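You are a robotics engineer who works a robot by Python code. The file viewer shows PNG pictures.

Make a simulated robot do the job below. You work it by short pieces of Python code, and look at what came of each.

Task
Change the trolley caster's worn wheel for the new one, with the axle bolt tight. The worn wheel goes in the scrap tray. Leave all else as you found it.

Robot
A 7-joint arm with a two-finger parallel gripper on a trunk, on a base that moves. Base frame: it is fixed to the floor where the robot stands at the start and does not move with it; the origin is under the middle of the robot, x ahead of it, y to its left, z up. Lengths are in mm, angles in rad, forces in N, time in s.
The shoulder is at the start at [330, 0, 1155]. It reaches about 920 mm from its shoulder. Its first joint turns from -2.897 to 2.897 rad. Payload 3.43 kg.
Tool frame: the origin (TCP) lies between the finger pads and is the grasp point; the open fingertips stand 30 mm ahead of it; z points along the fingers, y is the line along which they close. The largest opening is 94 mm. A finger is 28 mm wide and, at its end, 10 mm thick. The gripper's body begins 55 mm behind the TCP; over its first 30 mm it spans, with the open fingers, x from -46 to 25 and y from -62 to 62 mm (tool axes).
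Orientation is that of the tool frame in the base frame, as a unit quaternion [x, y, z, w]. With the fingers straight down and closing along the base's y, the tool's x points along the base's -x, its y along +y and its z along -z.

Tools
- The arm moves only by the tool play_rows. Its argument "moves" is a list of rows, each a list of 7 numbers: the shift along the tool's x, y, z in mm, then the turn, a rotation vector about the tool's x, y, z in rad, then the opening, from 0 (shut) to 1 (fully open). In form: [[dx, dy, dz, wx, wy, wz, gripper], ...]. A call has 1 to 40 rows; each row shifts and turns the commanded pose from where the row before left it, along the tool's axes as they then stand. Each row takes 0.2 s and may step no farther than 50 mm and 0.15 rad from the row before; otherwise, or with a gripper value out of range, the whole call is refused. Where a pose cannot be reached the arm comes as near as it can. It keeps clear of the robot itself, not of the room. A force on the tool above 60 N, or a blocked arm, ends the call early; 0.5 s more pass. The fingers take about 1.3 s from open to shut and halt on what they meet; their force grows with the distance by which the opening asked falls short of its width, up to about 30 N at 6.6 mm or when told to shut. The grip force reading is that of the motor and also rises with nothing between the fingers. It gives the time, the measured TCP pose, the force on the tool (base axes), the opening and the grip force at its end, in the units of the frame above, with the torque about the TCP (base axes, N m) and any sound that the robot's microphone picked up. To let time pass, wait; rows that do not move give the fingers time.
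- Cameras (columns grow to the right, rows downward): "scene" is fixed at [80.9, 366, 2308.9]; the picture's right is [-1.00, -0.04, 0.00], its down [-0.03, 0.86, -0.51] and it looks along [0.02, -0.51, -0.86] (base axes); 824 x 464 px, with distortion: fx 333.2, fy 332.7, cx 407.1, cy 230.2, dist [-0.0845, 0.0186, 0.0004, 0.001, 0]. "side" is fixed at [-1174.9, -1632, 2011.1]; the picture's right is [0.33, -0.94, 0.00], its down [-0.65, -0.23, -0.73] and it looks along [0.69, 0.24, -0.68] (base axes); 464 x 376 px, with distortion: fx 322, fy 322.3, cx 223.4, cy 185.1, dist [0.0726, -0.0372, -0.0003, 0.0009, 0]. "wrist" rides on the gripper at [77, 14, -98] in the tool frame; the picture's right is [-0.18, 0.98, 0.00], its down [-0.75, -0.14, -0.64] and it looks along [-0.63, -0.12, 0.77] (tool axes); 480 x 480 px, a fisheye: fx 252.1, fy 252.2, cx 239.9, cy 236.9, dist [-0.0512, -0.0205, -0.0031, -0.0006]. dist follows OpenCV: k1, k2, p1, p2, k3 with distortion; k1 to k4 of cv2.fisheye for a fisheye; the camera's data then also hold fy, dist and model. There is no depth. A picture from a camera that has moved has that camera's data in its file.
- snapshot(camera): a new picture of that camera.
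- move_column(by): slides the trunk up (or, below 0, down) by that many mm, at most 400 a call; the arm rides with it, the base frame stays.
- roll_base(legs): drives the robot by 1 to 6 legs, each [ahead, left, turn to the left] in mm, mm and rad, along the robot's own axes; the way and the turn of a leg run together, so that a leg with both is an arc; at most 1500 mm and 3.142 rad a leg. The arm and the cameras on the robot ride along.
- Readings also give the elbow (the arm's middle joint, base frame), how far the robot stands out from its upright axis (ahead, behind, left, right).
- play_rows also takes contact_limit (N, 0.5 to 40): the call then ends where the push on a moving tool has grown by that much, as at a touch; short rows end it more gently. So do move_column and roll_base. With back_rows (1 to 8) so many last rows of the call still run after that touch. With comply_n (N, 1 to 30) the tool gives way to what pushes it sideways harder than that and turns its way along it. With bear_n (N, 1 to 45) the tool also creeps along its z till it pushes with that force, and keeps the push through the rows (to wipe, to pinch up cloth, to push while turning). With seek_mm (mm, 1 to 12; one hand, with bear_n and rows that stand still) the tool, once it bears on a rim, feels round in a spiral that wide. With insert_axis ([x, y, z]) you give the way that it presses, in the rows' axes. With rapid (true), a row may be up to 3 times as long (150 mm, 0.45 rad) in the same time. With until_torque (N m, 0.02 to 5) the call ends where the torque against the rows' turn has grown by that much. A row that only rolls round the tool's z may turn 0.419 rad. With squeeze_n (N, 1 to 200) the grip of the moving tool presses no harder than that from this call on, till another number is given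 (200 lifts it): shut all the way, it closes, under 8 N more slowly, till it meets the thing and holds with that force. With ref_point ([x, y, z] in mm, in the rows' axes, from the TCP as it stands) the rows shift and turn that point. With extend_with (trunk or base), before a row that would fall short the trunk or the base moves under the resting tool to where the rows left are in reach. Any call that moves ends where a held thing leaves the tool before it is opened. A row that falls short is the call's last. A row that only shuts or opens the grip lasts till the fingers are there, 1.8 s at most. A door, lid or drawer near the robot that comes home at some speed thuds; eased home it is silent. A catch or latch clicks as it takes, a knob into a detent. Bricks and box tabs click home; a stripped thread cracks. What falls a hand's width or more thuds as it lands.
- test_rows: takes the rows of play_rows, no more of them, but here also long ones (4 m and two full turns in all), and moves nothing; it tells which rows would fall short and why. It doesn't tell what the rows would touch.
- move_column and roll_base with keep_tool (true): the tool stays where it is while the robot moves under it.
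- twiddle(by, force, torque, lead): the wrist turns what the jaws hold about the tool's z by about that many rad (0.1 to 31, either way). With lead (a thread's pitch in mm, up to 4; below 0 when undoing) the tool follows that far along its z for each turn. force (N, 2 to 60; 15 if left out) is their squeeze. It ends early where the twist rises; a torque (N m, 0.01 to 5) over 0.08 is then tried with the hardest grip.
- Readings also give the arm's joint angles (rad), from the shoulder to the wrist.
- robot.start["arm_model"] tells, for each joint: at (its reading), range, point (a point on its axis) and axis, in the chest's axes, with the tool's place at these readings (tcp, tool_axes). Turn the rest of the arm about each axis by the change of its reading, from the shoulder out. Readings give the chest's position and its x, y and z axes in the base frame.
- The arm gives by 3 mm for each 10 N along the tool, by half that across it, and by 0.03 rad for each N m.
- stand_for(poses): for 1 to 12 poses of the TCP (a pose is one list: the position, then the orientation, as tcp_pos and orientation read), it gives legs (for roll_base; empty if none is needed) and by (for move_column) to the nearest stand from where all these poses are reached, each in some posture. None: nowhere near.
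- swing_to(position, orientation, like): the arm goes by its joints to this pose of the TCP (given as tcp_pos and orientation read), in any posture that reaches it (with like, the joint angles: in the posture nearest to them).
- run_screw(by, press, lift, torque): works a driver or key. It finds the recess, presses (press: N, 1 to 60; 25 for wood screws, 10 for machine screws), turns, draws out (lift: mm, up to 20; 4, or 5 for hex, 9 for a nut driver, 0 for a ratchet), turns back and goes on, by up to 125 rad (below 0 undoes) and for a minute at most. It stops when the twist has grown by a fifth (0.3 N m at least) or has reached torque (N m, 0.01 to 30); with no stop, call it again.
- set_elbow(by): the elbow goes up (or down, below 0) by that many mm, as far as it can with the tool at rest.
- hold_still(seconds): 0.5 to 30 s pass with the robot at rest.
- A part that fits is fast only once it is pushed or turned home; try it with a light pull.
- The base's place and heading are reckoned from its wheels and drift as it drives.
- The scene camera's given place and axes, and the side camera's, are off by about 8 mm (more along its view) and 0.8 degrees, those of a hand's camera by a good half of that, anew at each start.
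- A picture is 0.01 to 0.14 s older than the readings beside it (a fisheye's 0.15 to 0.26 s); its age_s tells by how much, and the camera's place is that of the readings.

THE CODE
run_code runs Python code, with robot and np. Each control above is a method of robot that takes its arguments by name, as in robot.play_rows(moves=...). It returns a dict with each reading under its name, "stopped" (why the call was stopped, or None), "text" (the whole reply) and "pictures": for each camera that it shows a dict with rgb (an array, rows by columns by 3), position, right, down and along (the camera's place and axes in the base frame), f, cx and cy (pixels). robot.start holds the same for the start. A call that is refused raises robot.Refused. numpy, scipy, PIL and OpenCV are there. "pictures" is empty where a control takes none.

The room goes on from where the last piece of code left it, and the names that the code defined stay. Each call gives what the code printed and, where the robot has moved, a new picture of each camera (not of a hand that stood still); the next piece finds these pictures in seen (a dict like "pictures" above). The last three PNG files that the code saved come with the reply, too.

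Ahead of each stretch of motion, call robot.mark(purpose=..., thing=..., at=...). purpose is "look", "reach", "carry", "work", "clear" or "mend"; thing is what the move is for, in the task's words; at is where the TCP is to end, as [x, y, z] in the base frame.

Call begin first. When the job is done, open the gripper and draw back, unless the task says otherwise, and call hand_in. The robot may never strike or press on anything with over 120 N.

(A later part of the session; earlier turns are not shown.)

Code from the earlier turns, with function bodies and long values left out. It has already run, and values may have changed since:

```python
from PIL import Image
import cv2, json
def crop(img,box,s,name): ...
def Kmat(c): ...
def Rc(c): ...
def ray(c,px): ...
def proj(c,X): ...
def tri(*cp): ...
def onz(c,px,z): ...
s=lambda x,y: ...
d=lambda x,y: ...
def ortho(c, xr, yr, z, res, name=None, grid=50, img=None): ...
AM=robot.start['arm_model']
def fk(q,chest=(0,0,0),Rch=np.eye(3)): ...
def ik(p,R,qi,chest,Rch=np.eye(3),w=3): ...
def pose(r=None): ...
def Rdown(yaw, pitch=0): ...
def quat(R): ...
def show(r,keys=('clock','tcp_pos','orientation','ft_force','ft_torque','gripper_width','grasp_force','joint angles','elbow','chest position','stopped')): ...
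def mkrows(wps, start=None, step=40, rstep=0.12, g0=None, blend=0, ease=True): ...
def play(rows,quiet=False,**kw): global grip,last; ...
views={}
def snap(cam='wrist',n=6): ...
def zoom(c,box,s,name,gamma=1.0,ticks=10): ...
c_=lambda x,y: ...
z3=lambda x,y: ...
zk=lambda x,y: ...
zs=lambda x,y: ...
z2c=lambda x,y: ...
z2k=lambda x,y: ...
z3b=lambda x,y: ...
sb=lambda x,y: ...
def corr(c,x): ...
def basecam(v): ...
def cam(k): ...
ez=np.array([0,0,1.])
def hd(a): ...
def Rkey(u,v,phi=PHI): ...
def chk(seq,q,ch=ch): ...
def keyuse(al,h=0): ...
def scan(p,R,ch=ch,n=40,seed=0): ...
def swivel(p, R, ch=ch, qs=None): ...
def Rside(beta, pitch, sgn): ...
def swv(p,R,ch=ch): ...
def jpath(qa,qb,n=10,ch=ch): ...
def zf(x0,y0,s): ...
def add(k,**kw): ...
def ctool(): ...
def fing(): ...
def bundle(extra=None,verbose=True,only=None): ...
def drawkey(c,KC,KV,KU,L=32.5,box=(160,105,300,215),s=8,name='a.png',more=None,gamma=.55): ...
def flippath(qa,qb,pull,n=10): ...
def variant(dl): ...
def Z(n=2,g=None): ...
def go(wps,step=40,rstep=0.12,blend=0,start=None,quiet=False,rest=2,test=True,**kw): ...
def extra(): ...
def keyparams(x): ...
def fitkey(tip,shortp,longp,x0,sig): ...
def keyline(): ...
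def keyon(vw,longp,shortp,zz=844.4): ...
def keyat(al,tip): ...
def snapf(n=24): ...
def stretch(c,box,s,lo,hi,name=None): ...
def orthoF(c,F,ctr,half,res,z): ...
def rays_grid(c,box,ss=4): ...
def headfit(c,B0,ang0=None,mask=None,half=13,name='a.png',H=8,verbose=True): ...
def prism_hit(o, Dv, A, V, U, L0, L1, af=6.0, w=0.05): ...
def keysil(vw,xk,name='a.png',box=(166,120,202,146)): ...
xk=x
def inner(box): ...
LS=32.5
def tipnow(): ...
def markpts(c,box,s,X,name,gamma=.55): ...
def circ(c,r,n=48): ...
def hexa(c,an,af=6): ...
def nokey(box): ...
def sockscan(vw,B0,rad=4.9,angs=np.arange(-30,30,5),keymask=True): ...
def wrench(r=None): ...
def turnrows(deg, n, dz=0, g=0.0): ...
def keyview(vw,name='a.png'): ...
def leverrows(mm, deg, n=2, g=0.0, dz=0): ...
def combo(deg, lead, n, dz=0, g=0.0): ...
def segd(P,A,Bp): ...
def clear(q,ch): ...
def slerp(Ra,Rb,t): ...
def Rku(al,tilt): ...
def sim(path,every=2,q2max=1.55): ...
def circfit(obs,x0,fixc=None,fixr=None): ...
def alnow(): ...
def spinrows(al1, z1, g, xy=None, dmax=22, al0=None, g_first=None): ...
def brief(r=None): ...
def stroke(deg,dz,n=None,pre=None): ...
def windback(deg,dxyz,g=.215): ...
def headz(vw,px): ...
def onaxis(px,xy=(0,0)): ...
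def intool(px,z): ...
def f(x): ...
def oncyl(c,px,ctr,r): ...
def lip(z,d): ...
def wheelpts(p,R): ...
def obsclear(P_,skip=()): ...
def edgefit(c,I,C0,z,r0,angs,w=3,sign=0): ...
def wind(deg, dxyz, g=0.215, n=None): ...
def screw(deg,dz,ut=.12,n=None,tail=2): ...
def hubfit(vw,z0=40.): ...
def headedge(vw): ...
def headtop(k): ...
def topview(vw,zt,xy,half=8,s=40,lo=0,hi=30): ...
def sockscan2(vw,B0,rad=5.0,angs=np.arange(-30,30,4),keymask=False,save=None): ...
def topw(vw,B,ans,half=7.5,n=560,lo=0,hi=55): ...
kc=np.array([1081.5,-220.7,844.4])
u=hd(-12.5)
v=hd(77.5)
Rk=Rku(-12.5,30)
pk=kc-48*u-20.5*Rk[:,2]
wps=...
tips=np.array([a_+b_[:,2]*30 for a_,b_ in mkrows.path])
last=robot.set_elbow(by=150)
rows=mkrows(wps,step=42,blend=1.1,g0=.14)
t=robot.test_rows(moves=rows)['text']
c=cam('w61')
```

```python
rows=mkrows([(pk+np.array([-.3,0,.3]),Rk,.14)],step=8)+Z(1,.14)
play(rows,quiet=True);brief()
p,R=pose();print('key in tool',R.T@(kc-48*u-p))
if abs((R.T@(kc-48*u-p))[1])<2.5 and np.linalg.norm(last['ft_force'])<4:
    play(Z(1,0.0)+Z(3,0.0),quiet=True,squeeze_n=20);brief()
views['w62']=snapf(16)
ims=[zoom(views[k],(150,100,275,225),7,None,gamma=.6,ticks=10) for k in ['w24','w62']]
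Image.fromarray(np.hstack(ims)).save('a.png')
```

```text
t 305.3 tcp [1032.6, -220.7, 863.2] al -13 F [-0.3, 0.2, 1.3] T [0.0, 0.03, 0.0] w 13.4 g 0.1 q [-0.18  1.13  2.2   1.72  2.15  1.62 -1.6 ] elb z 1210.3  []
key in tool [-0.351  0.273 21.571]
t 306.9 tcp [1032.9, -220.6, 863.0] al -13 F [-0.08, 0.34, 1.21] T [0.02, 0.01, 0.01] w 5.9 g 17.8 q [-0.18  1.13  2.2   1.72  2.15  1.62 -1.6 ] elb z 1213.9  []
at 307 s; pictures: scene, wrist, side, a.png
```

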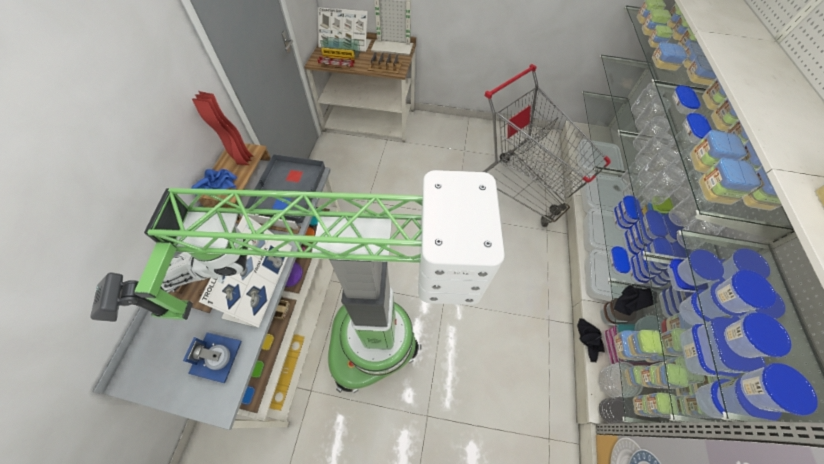

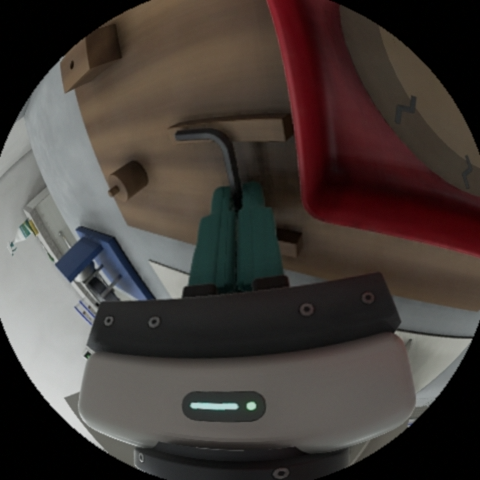

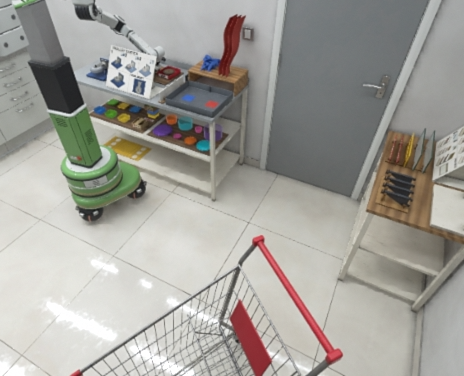

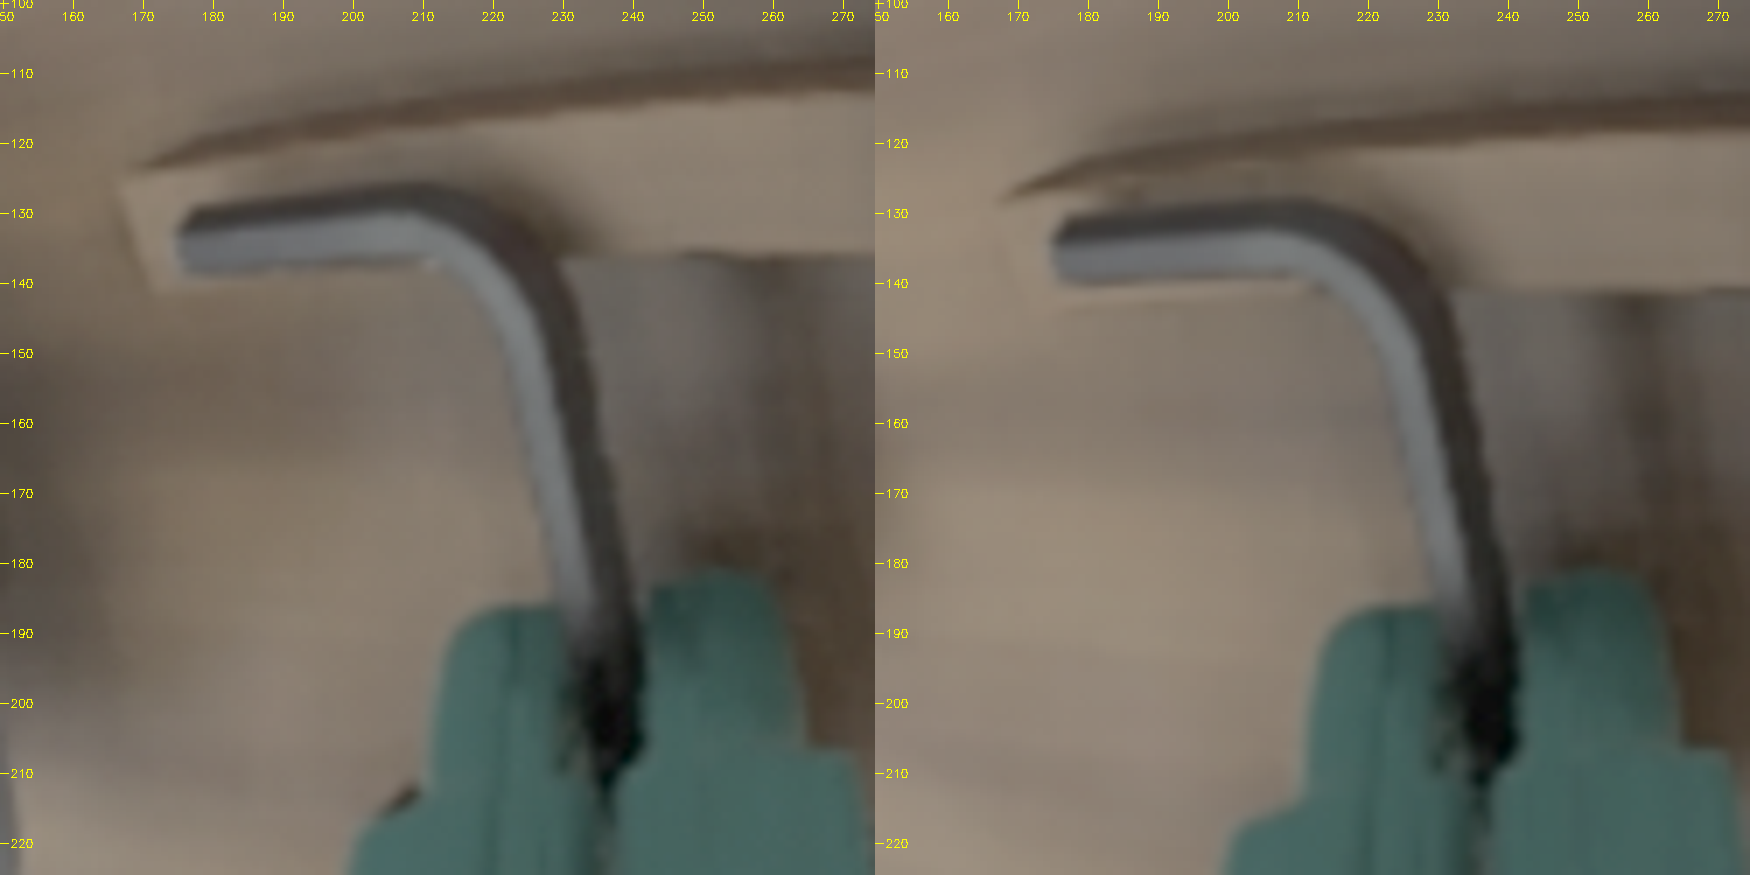

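```python
KEYPOSE2=pose()
xk_old=xk.copy();xk=np.array([47.9,21.7,xk[2],0,.2]);KC,KV,KU=keyparams(xk)
B0=np.array([874.9,183.4,915.4]);pA,RA=keyat(48,B0+ez*7);print(pA)
p,R=pose()
wps=[(p+ez*45,R,0),(np.array([1068,-115,965.]),Rku(-8,18),0),(np.array([1040,125,1000.]),Rku(12,-8),0),(np.array([895,180,1005.]),Rku(38,-38),0),(pA+ez*30,RA,0),(pA,RA,0)]
rows=mkrows(wps,step=30,rstep=.1,blend=1.2);sim(mkrows.path,2)
kp=np.array([[a_+b_@x_ for x_ in (KC,KC+LS*KV,KC-95*KU,np.array([0,0,30.]))] for a_,b_ in mkrows.path])
print(obsclear(kp[:-3].reshape(-1,3),skip=('newwheel','bolt')));print(kp[:,1].round()[-12:])
t=robot.test_rows(moves=rows)['text'];print(len(rows),t)
```

```text
[828.809 160.445 965.577]
0 [1033. -221.  878.] [-0.2   1.16  2.18  1.76  2.13  1.64 -1.61] 0.0 elb [ 991.  -20. 1220.] wr [1010. -321. 1055.] [99, 75, 90, 127, 202, 189]
2 [1041. -195.  921.] [-0.32  1.24  2.16  1.91  2.11  1.65 -1.6 ] 0.0 elb [ 996.   24. 1248.] wr [1022. -286. 1104.] [123, 94, 94, 115, 188, 172]
4 [1058. -145.  949.] [-0.51  1.31  2.14  2.02  2.11  1.58 -1.53] 0.0 elb [ 983.   91. 1274.] wr [1045. -219. 1140.] [152, 111, 107, 121, 191, 166]
6 [1065.  -91.  968.] [-0.72  1.36  2.13  2.11  2.11  1.49 -1.45] 0.0 elb [ 951.  156. 1292.] wr [1057. -145. 1166.] [185, 115, 107, 120, 188, 156]
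8 [1058.  -32.  977.] [-0.93  1.39  2.14  2.17  2.12  1.38 -1.37] 0.0 elb [ 900.  217. 1303.] wr [1054.  -65. 1179.] [219, 108, 93, 105, 172, 139]
10 [1051.   26.  986.] [-1.14  1.42  2.12  2.19  2.07  1.27 -1.26] 0.0 elb [ 842.  262. 1314.] wr [1048.   17. 1190.] [253, 113, 81, 91, 158, 124]
12 [1045.   85.  994.] [-1.31  1.45  2.09  2.17  1.96  1.17 -1.1 ] 0.0 elb [ 784.  290. 1324.] wr [1040.   98. 1199.] [280, 138, 97, 104, 167, 133]
14 [1025.  128. 1000.] [-1.48  1.45  2.06  2.16  1.86  1.08 -0.98] 0.0 elb [ 725.  307. 1325.] wr [1013.  165. 1201.] [299, 162, 118, 119, 180, 145]
16 [ 984.  146. 1002.] [-1.69  1.42  2.07  2.22  1.82  0.99 -0.93] 0.0 elb [ 648.  310. 1315.] wr [ 954.  207. 1195.] [314, 171, 121, 115, 175, 140]
18 [ 943.  162. 1003.] [-1.9   1.4   2.08  2.26  1.73  0.9  -0.83] 0.0 elb [ 574.  298. 1307.] wr [ 891.  244. 1184.] [319, 194, 139, 119, 184, 132]
20 [ 902.  175. 1004.] [-2.1   1.37  2.09  2.26  1.57  0.84 -0.67] 0.0 elb [ 507.  273. 1297.] wr [ 827.  273. 1168.] [319, 226, 166, 130, 205, 124]
22 [ 868.  172. 1001.] [-2.29  1.31  2.1   2.25  1.39  0.82 -0.47] 0.0 elb [ 453.  233. 1274.] wr [ 767.  282. 1141.] [319, 248, 179, 131, 215, 110]
24 [839. 163. 993.] [-2.46  1.22  2.12  2.2   1.22  0.87 -0.25] 0.0 elb [ 414.  185. 1243.] wr [ 714.  281. 1105.] [319, 258, 184, 128, 218, 95]
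26 [829. 160. 966.] [-2.51  1.16  2.16  2.12  1.17  0.89 -0.13] 0.0 elb [ 410.  165. 1220.] wr [ 697.  279. 1068.] [319, 252, 177, 122, 213, 91]
{'upright': 29, 'fork': 36, 'card': 102}
[[1047.  170.  958.]
 [1025.  177.  958.]
 [1003.  185.  958.]
 [ 982.  192.  958.]
 [ 961.  199.  958.]
 [ 941.  204.  958.]
 [ 924.  203.  957.]
 [ 910.  198.  955.]
 [ 896.  192.  954.]
 [ 884.  187.  949.]
 [ 875.  183.  937.]
 [ 875.  183.  922.]]
27 every row is in reach
at 307 s; pictures: scene, wrist, side
```

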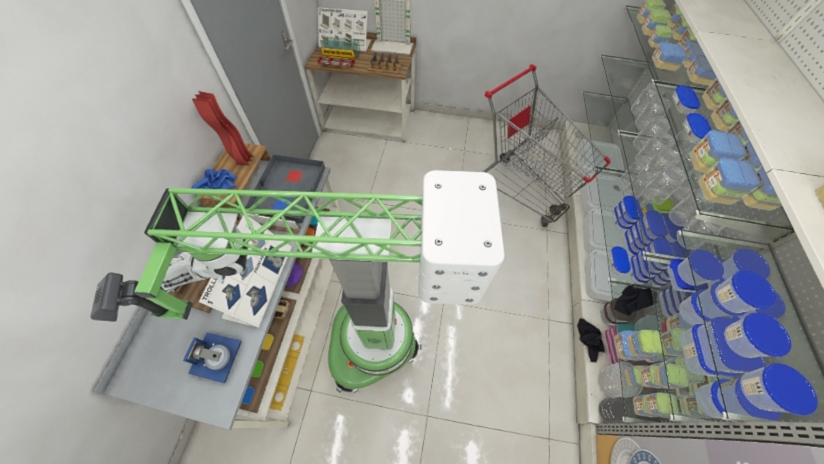

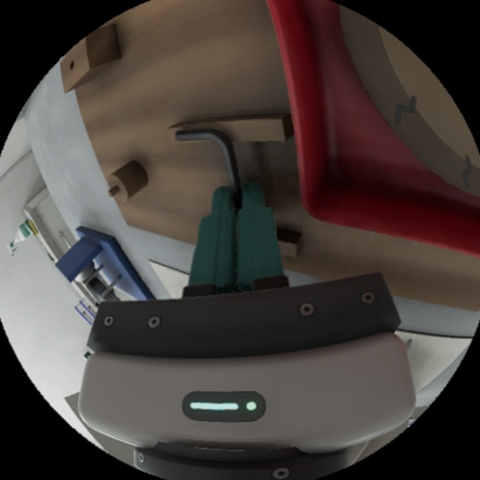

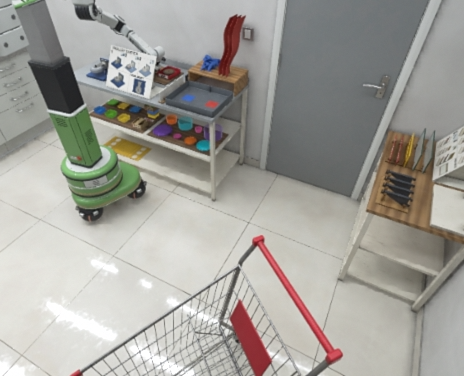

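```python
robot.mark(purpose='carry',thing='hex key',at=[float(x) for x in (pA-ez*12).round(1)])
r0=[[float(x) for x in np.r_[R.T@(ez*5),0,0,0,0]]]
rows=r0+mkrows(wps[:-1]+[(pA+ez*4,RA,0)],start=(p+ez*5,R),step=30,rstep=.1,blend=1.2)+[[float(x) for x in np.r_[RA.T@(-ez*4),0,0,0,0]]]+Z(3,0.0)
play(rows,quiet=True);brief();print(tipnow())
views['w63']=snapf(30)
zoom(views['w63'],(150,110,215,165),15,'a.png',gamma=.55,ticks=5);
```

```text
t 313.4 tcp [827.8, 159.6, 963.8] al 48 F [-0.09, -0.05, -0.11] T [0.04, 0.0, -0.01] w 5.9 g 17.4 q [-2.49  1.18  2.17  2.12  1.15  0.87 -0.12] elb z 1226.9  []
(array([873.663, 182.619, 920.414]), np.float64(48.11203482245332), array([-0.004, -0.001, -1.   ]))
at 313 s; pictures: scene, wrist, side, a.png
```

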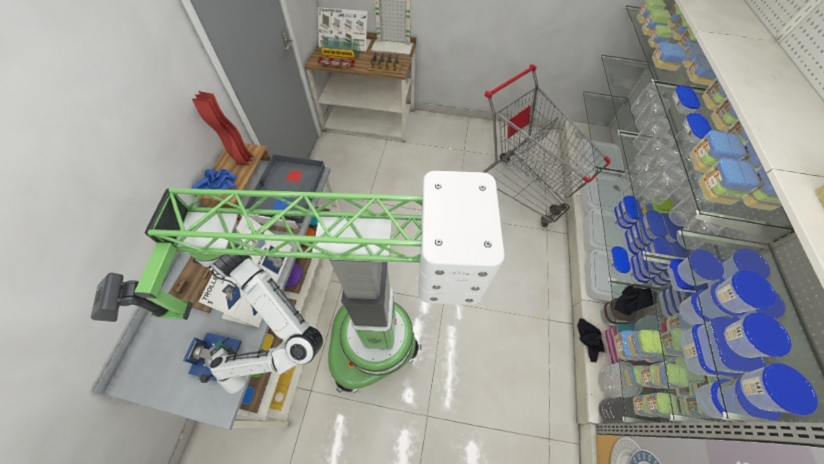

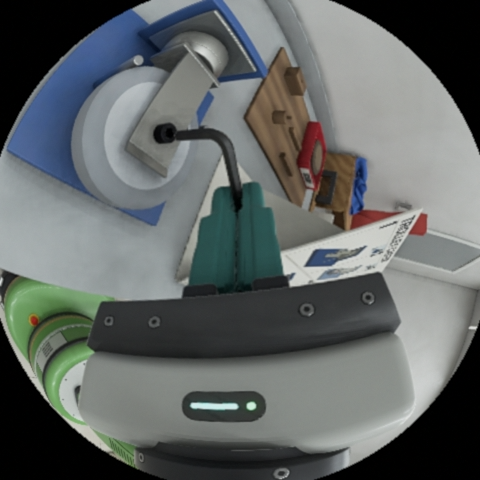

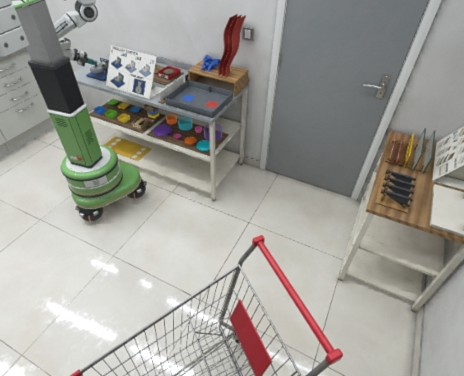

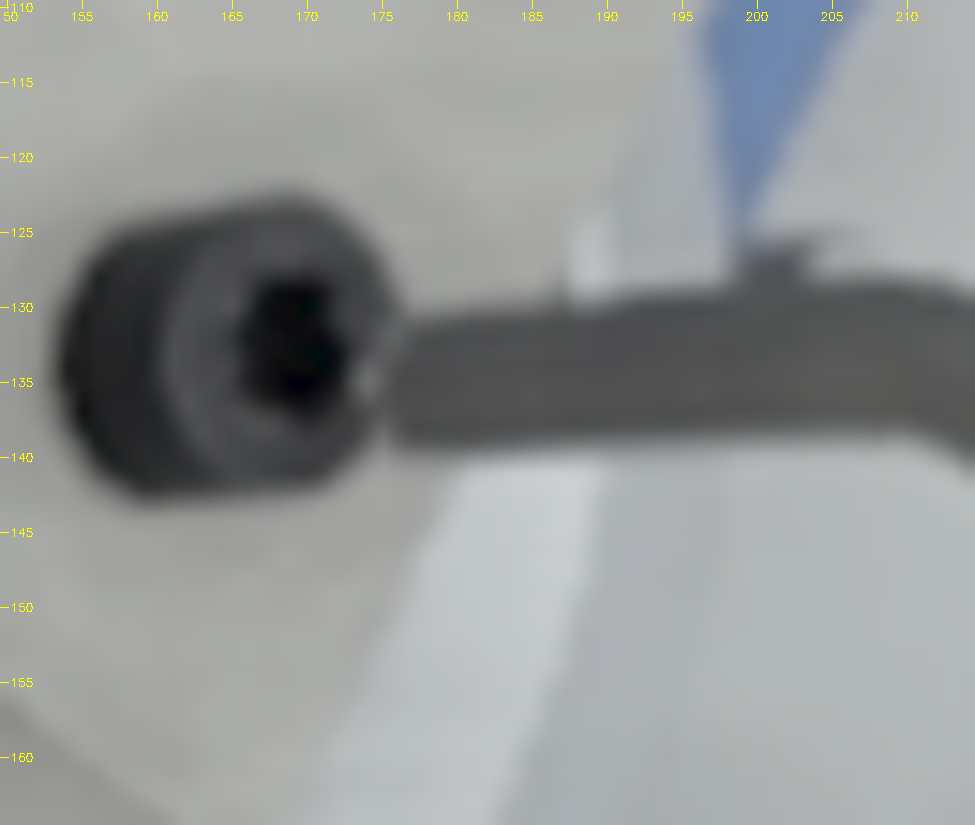

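```python
xk=keysil(views['w63'],xk,name=None,box=(178,122,206,146));KC,KV,KU=keyparams(xk);print(xk,tipnow())
Bq=onz(cam('w63'),(168.7,132.5),915.4);print(Bq)
sockscan2('w63',Bq,keymask=True,save='s1.png');sockscan('w63',Bq)
ks=['w17','w18','w19','w20','w21','w22','w23','w63']
for k in ks:
    pp_,RR=views[k]['tool'];print(k,pp_,round(np.degrees(np.arctan2(RR[1,0],RR[0,0]))))
ims=[cv2.putText(zoom(views[k],(150,112,205,155),9,None,gamma=.55,ticks=5),k,(55,60),0,.7,(255,255,0),2) for k in ks]
Image.fromarray(np.vstack([np.hstack(ims[:4]),np.hstack(ims[4:])])).save('s2.png')
```

```text
key 47.45268329621952 29.07450054469642 [5.505 0.764] 138.7351409180843
[47.453 21.7    0.507  0.     0.2  ] (array([872.973, 182.636, 920.421]), np.float64(48.11203482245332), array([-0.016,  0.01 , -1.   ]))
[874.217 184.322 915.4  ]
w63 -30:586 -26:554 -22:523 -18:498 -14:482 -10:479 -6:490 -2:513 2:473 6:532 10:583 14:624 18:642 22:637 26:615
  best 2 [874.147 183.999   6.111   0.722]
w63 -30:590 -25:554 -20:515 -15:486 -10:477 -5:492 0:525 5:566 10:602 15:624 20:628 25:617
  best -10 [874.326 184.075   5.933   0.662]
w17 [826.5 206.  965.6] -5
w18 [828.7 208.2 953. ] -8
w19 [824.7 200.6 952.7] 5
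w20 [824.3 200.  952.9] 6
w21 [823.5 191.9 952.6] 12
w22 [832.5 153.9 952.2] 56
w23 [831.7 152.5 983.8] 56
w63 [827.8 159.6 963.8] 48
at 313 s; pictures: s1.png, s2.png
```

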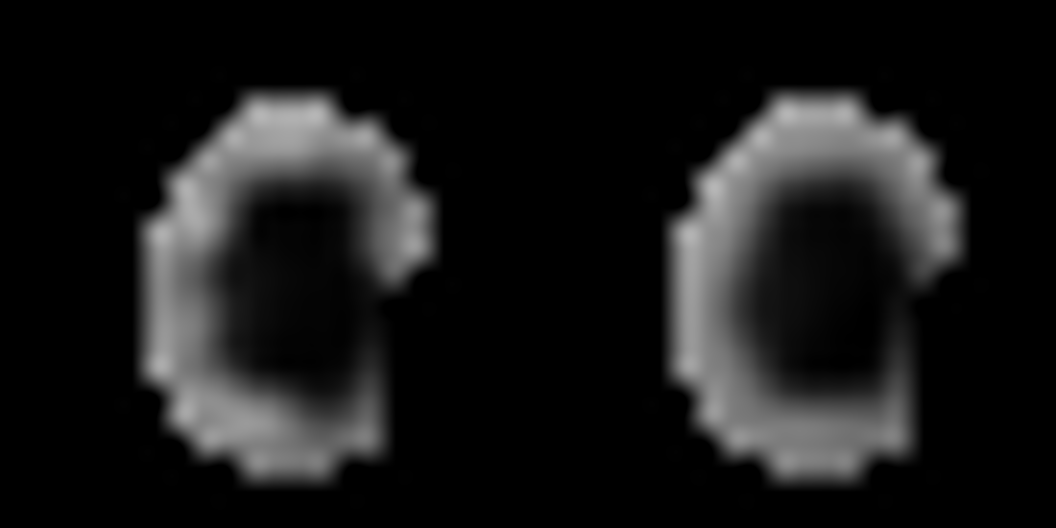

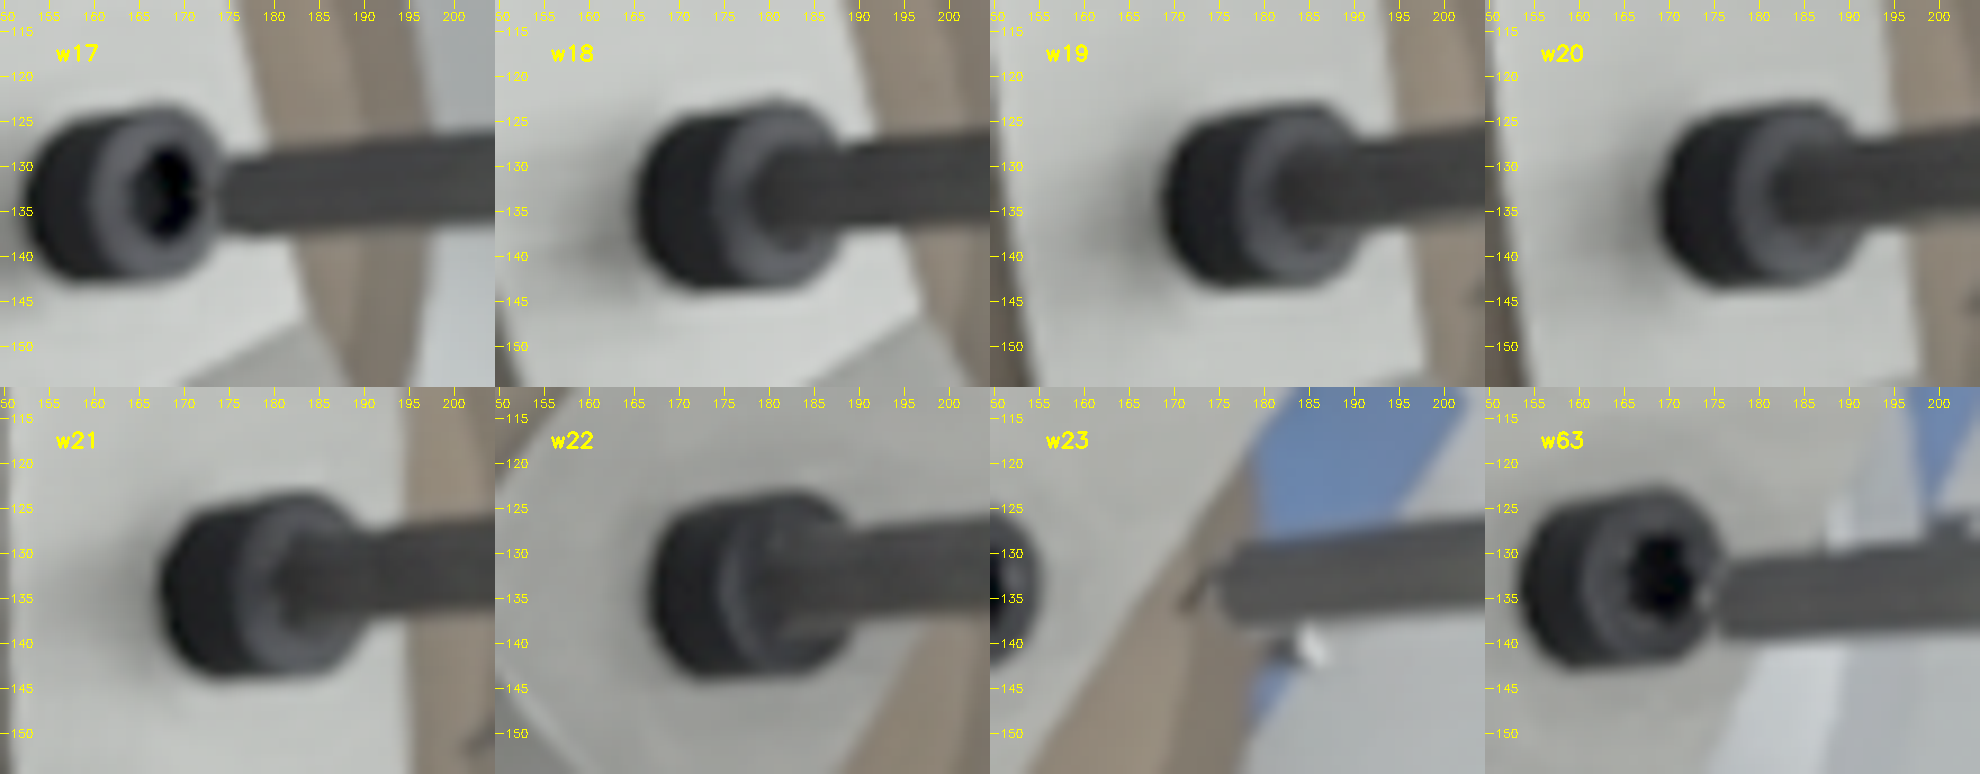

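```python
for vw in ['w63','w59','w60']:
    c=cam(vw);I=c['F'].mean(2)
    angs=np.r_[np.arange(40,135,4),np.arange(175,215,4),np.arange(300,312,4)] if vw=='w63' else np.r_[np.arange(30,105,4),np.arange(320,335,3),np.arange(205,232,4)]
    for z in (901,902,903):
        print(vw,z,edgefit(c,I,[874.4,184],z,35.4,angs,2.5,-1),onz(c,proj(c,{'w63':[874.25,184.1,915.4],'w59':[874.95,184.45,915.4],'w60':[875.0,184.2,915.4]}[vw]),z+13.4).round(2))
```

```text
w63 901 (array([874.264, 185.724,  35.72 ]), np.float64(0.16330642782849686)) [874.72 183.31 914.4 ]
w63 902 (array([873.874, 186.368,  35.48 ]), np.float64(0.13872907023790948)) [874.25 184.1  915.4 ]
w63 903 (array([873.778, 186.592,  35.356]), np.float64(0.12416602318678249)) [873.78 184.89 916.4 ]
w59 901 (array([874.962, 185.772,  35.6  ]), np.float64(0.8415819458692594)) [874.49 184.14 914.4 ]
w59 902 (array([875.544, 185.837,  35.487]), np.float64(0.8639607504931656)) [874.95 184.45 915.4 ]
w59 903 (array([875.944, 185.94 ,  35.411]), np.float64(0.7673342022341509)) [875.41 184.76 916.4 ]
w60 901 (array([875.093, 185.474,  35.72 ]), np.float64(0.8022131584364295)) [874.54 183.89 914.4 ]
w60 902 (array([875.666, 185.569,  35.61 ]), np.float64(0.8484506060418059)) [875.  184.2 915.4]
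w60 903 (array([876.058, 185.808,  35.408]), np.float64(0.7502920103529706)) [875.46 184.51 916.4 ]
at 313 s; pictures: none, as the robot has not moved
```

```python
robot.mark(purpose='work',thing='axle bolt',at=[829,161,953])
p,R=pose()
def wrow(d,g=0.0): return [float(x) for x in np.r_[pose()[1].T@np.array(d,float),0,0,0,g]]
rows=[wrow([1.2,1.6,-1]),wrow([0,0,-1])]+[wrow([0,0,-2])]*6
play(rows,quiet=True,contact_limit=4);AXP=np.array([874.3,184.0,909.8]);wrench();brief()
views['w64']=snapf(16)
zoom(views['w64'],(150,110,215,165),15,'a.png',gamma=.55,ticks=5);
```

```text
t 316.0 al 48.0 tip [ 0.3  0.1 -0.6] F [-0.7 -0.4  1.6] Ttcp [ 0.06 -0.06 -0.02] Tbolt [ 0.04 -0.02 -0.02] w 5.9 g 18.2 stopped in row 8: the force on the tool changed by as much as was asked; the commanded pose now lies on the row's line, as far along as the tool got []
t 316.0 tcp [829.0, 161.0, 952.1] al 48 F [-0.7, -0.4, 1.6] T [0.06, -0.06, -0.02] w 5.9 g 18.2 q [-2.48  1.16  2.18  2.09  1.15  0.87 -0.09] elb z 1220.4 stopped in row 8: the force on the tool changed by as much as was asked; the commanded pose now lies on the row's line, as far along as the tool got []
at 316 s; pictures: scene, wrist, side, a.png
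```

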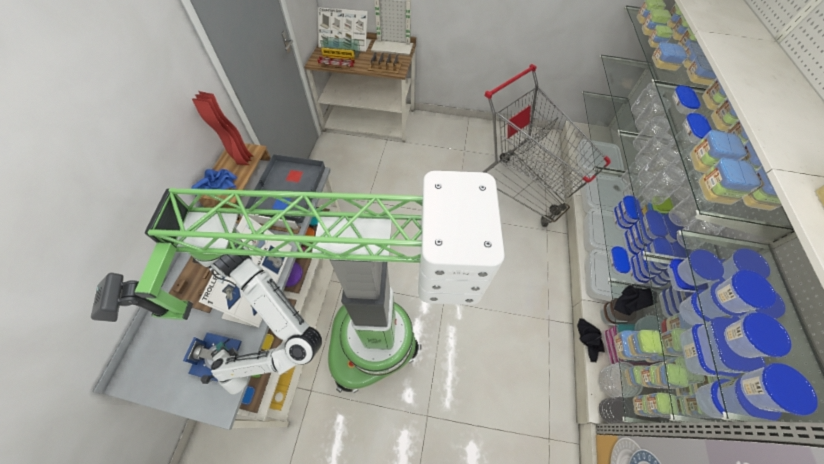

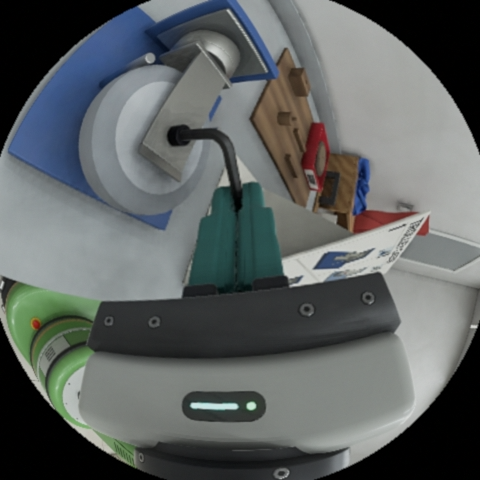

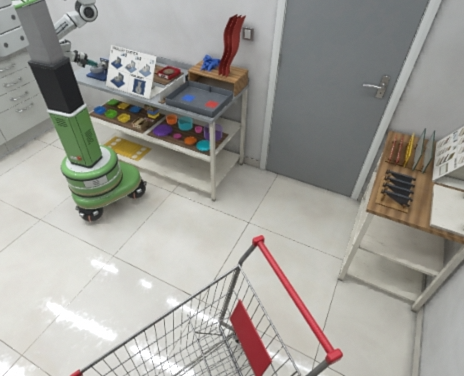

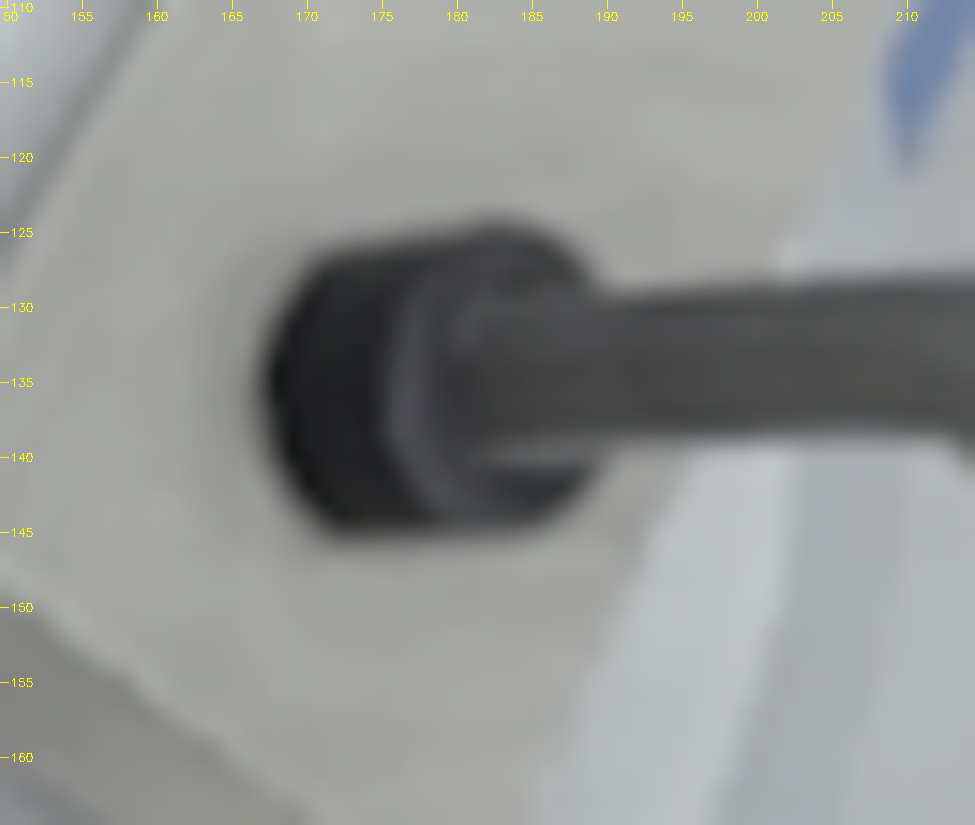

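```python
play(combo(-12,-1.5,4)+Z(2,0.0),quiet=True,squeeze_n=200);wrench()
views['w65']=snapf(8)
def kv(ks,name='a.png'):
    ims=[cv2.putText(zoom(views[k],(160,115,260,215),6,None,gamma=.55,ticks=10),k,(55,560),0,.7,(255,255,0),2) for k in ks]
    Image.fromarray(np.hstack(ims)).save(name)
kv(['w64','w65'])
```

```text
t 317.2 al 36.6 tip [0.1 0.2 0.3] F [ 5.4 -2.1  0.6] Ttcp [-0.08  0.    0.1 ] Tbolt [0.04 0.27 0.32] w 5.0 g 30.0  []
at 317 s; pictures: scene, wrist, side, a.png
```

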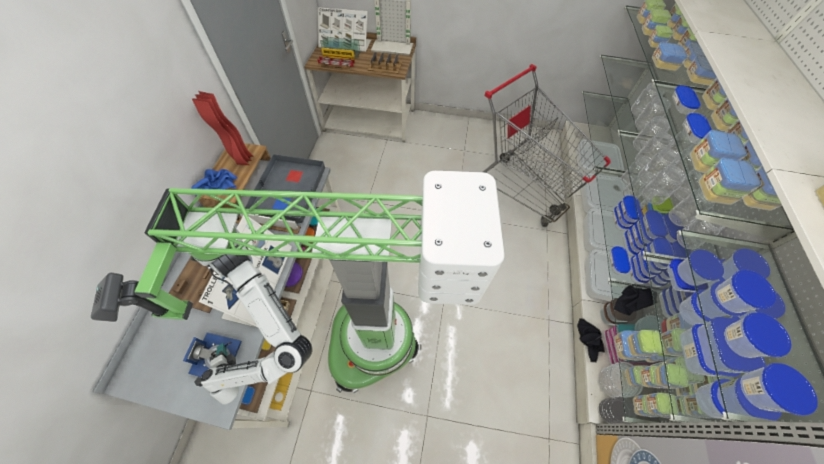

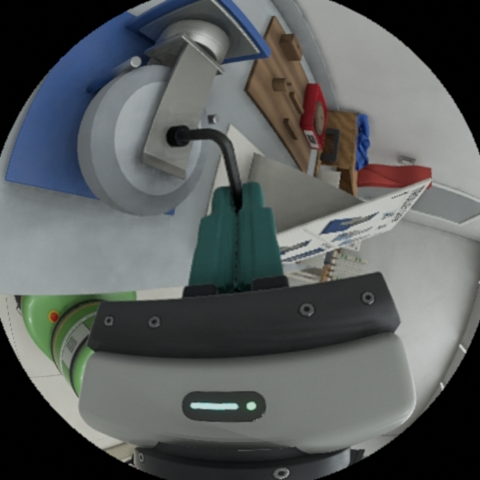

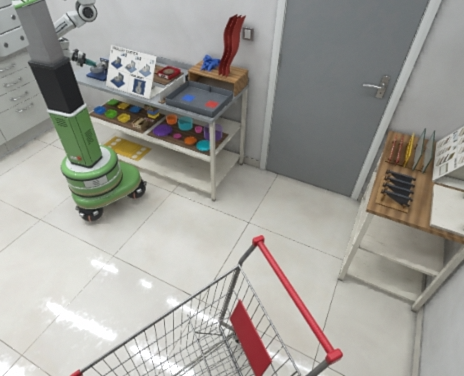

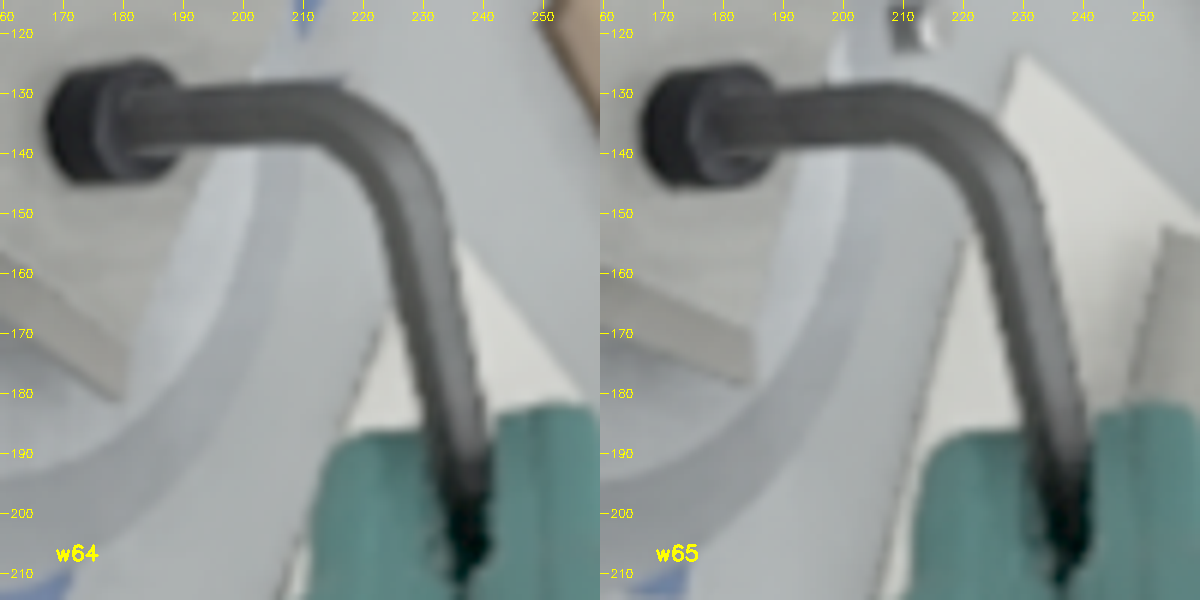

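```python
play(combo(-15,-2,5,dz=-.5)+Z(2,0.0),quiet=True);wrench()
views['w66']=snapf(8);kv(['w65','w66'])
```

```text
t 318.7 al 21.7 tip [ 0.5 -1.9 -0.8] F [ 6.4 -9.6  4.6] Ttcp [-0.37  0.18  0.19] Tbolt [0.05 0.73 0.7 ] w 4.9 g 30.4  []
at 319 s; pictures: scene, wrist, side, a.png
```

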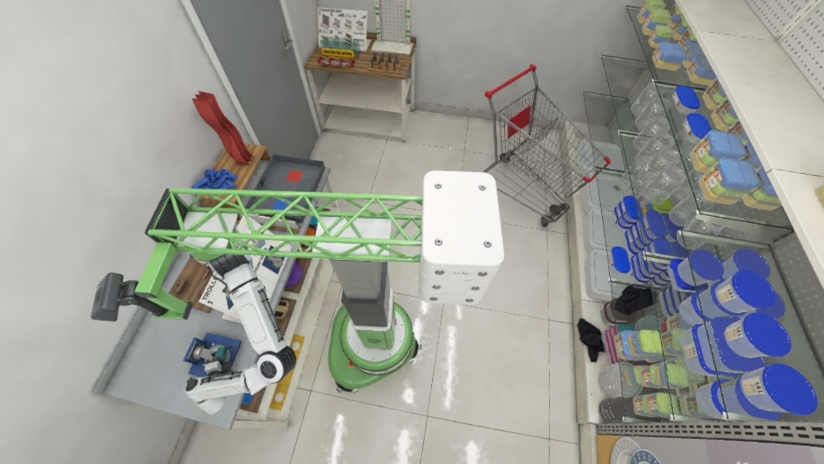

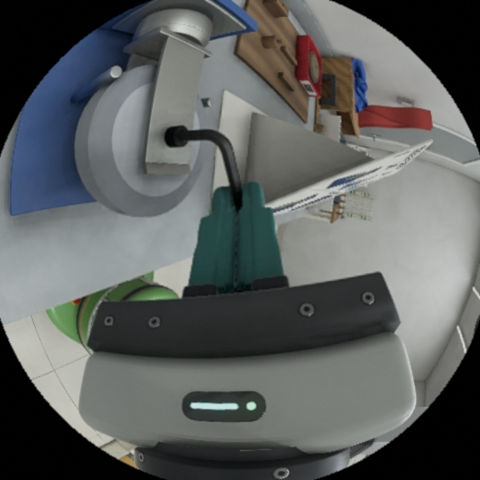

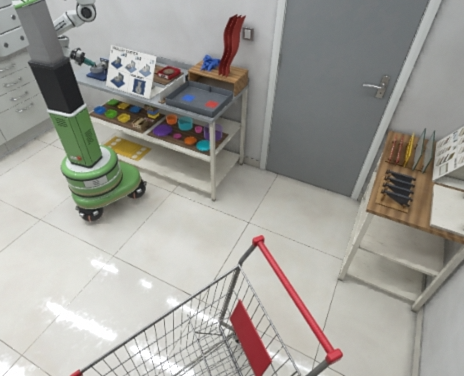

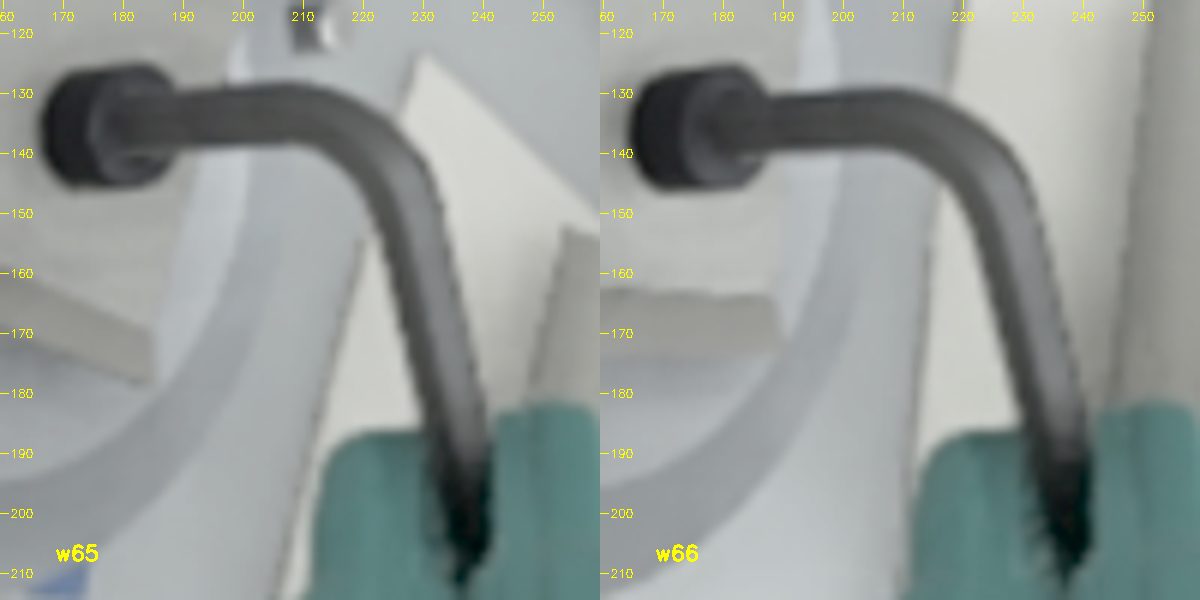

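```python
play(combo(-17,-3,6,dz=0)+Z(2,0.0),quiet=True);wrench()
views['w67']=snapf(8);kv(['w66','w67'])
```

```text
t 320.9 al 4.5 tip [-3.3  7.9 -1.7] F [ 1.4 -5.1  5. ] Ttcp [0.01 0.   0.01] Tbolt [ 0.01 -0.04  0.03] w 0.3 g 23.9 stopped in row 8: the held thing left the tool; the commanded pose is now the measured one []
at 321 s; pictures: scene, wrist, side, a.png
```

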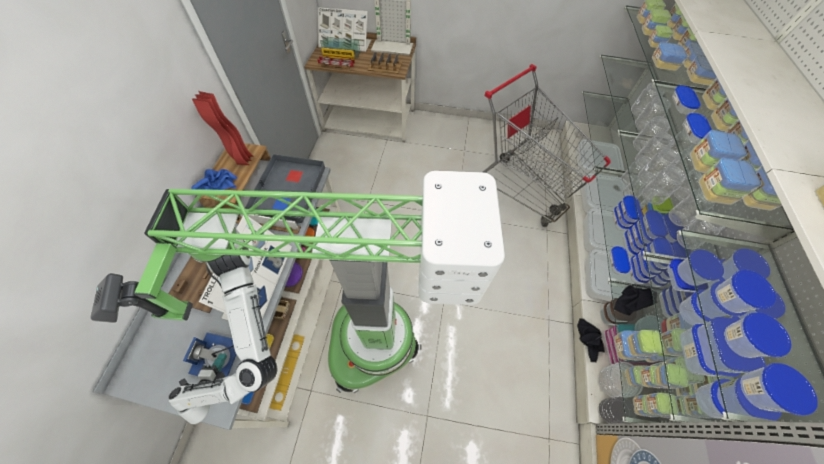

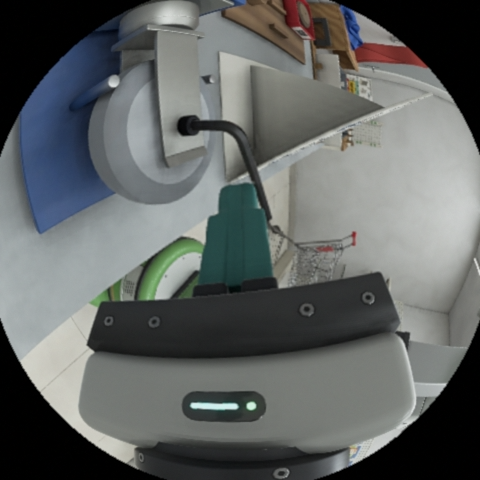

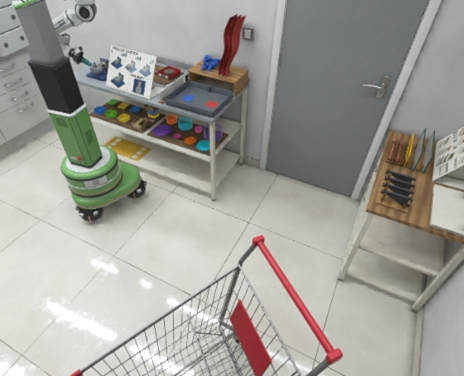

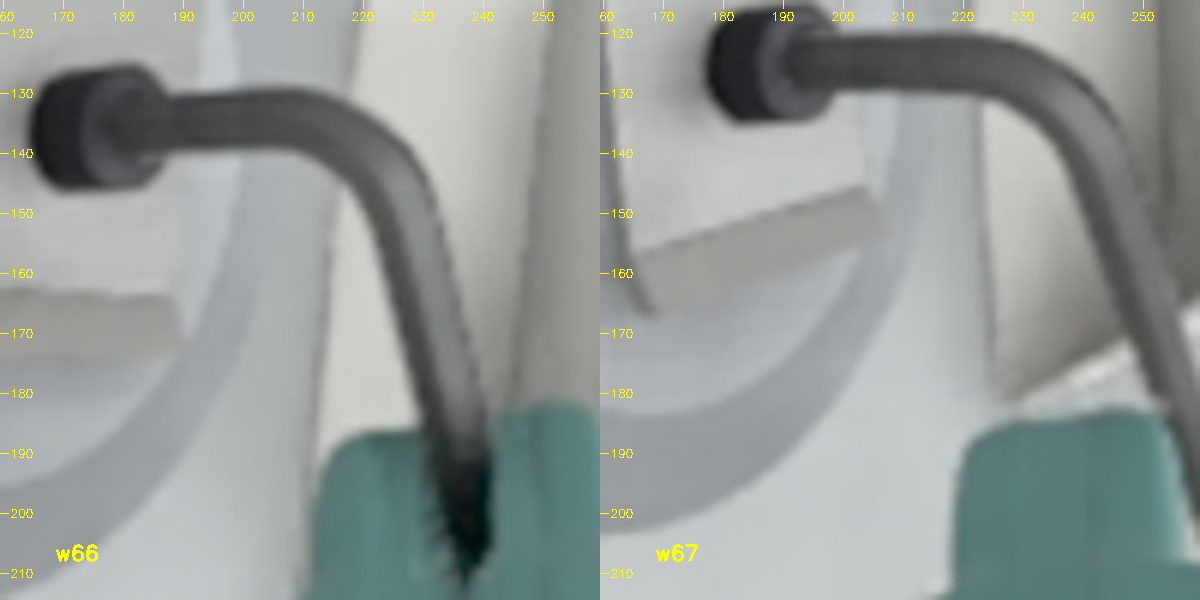

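```python
views['w67']=snapf(24);c=cam('w67')
zoom(c,(170,105,300,240),7,'a.png',gamma=.6,ticks=5);print(pose())
```

```text
(array([823. , 207. , 951.9]), array([[ 0.997,  0.053,  0.059],
       [ 0.078, -0.489, -0.869],
       [-0.018,  0.87 , -0.492]]))
at 321 s; pictures: a.png
```

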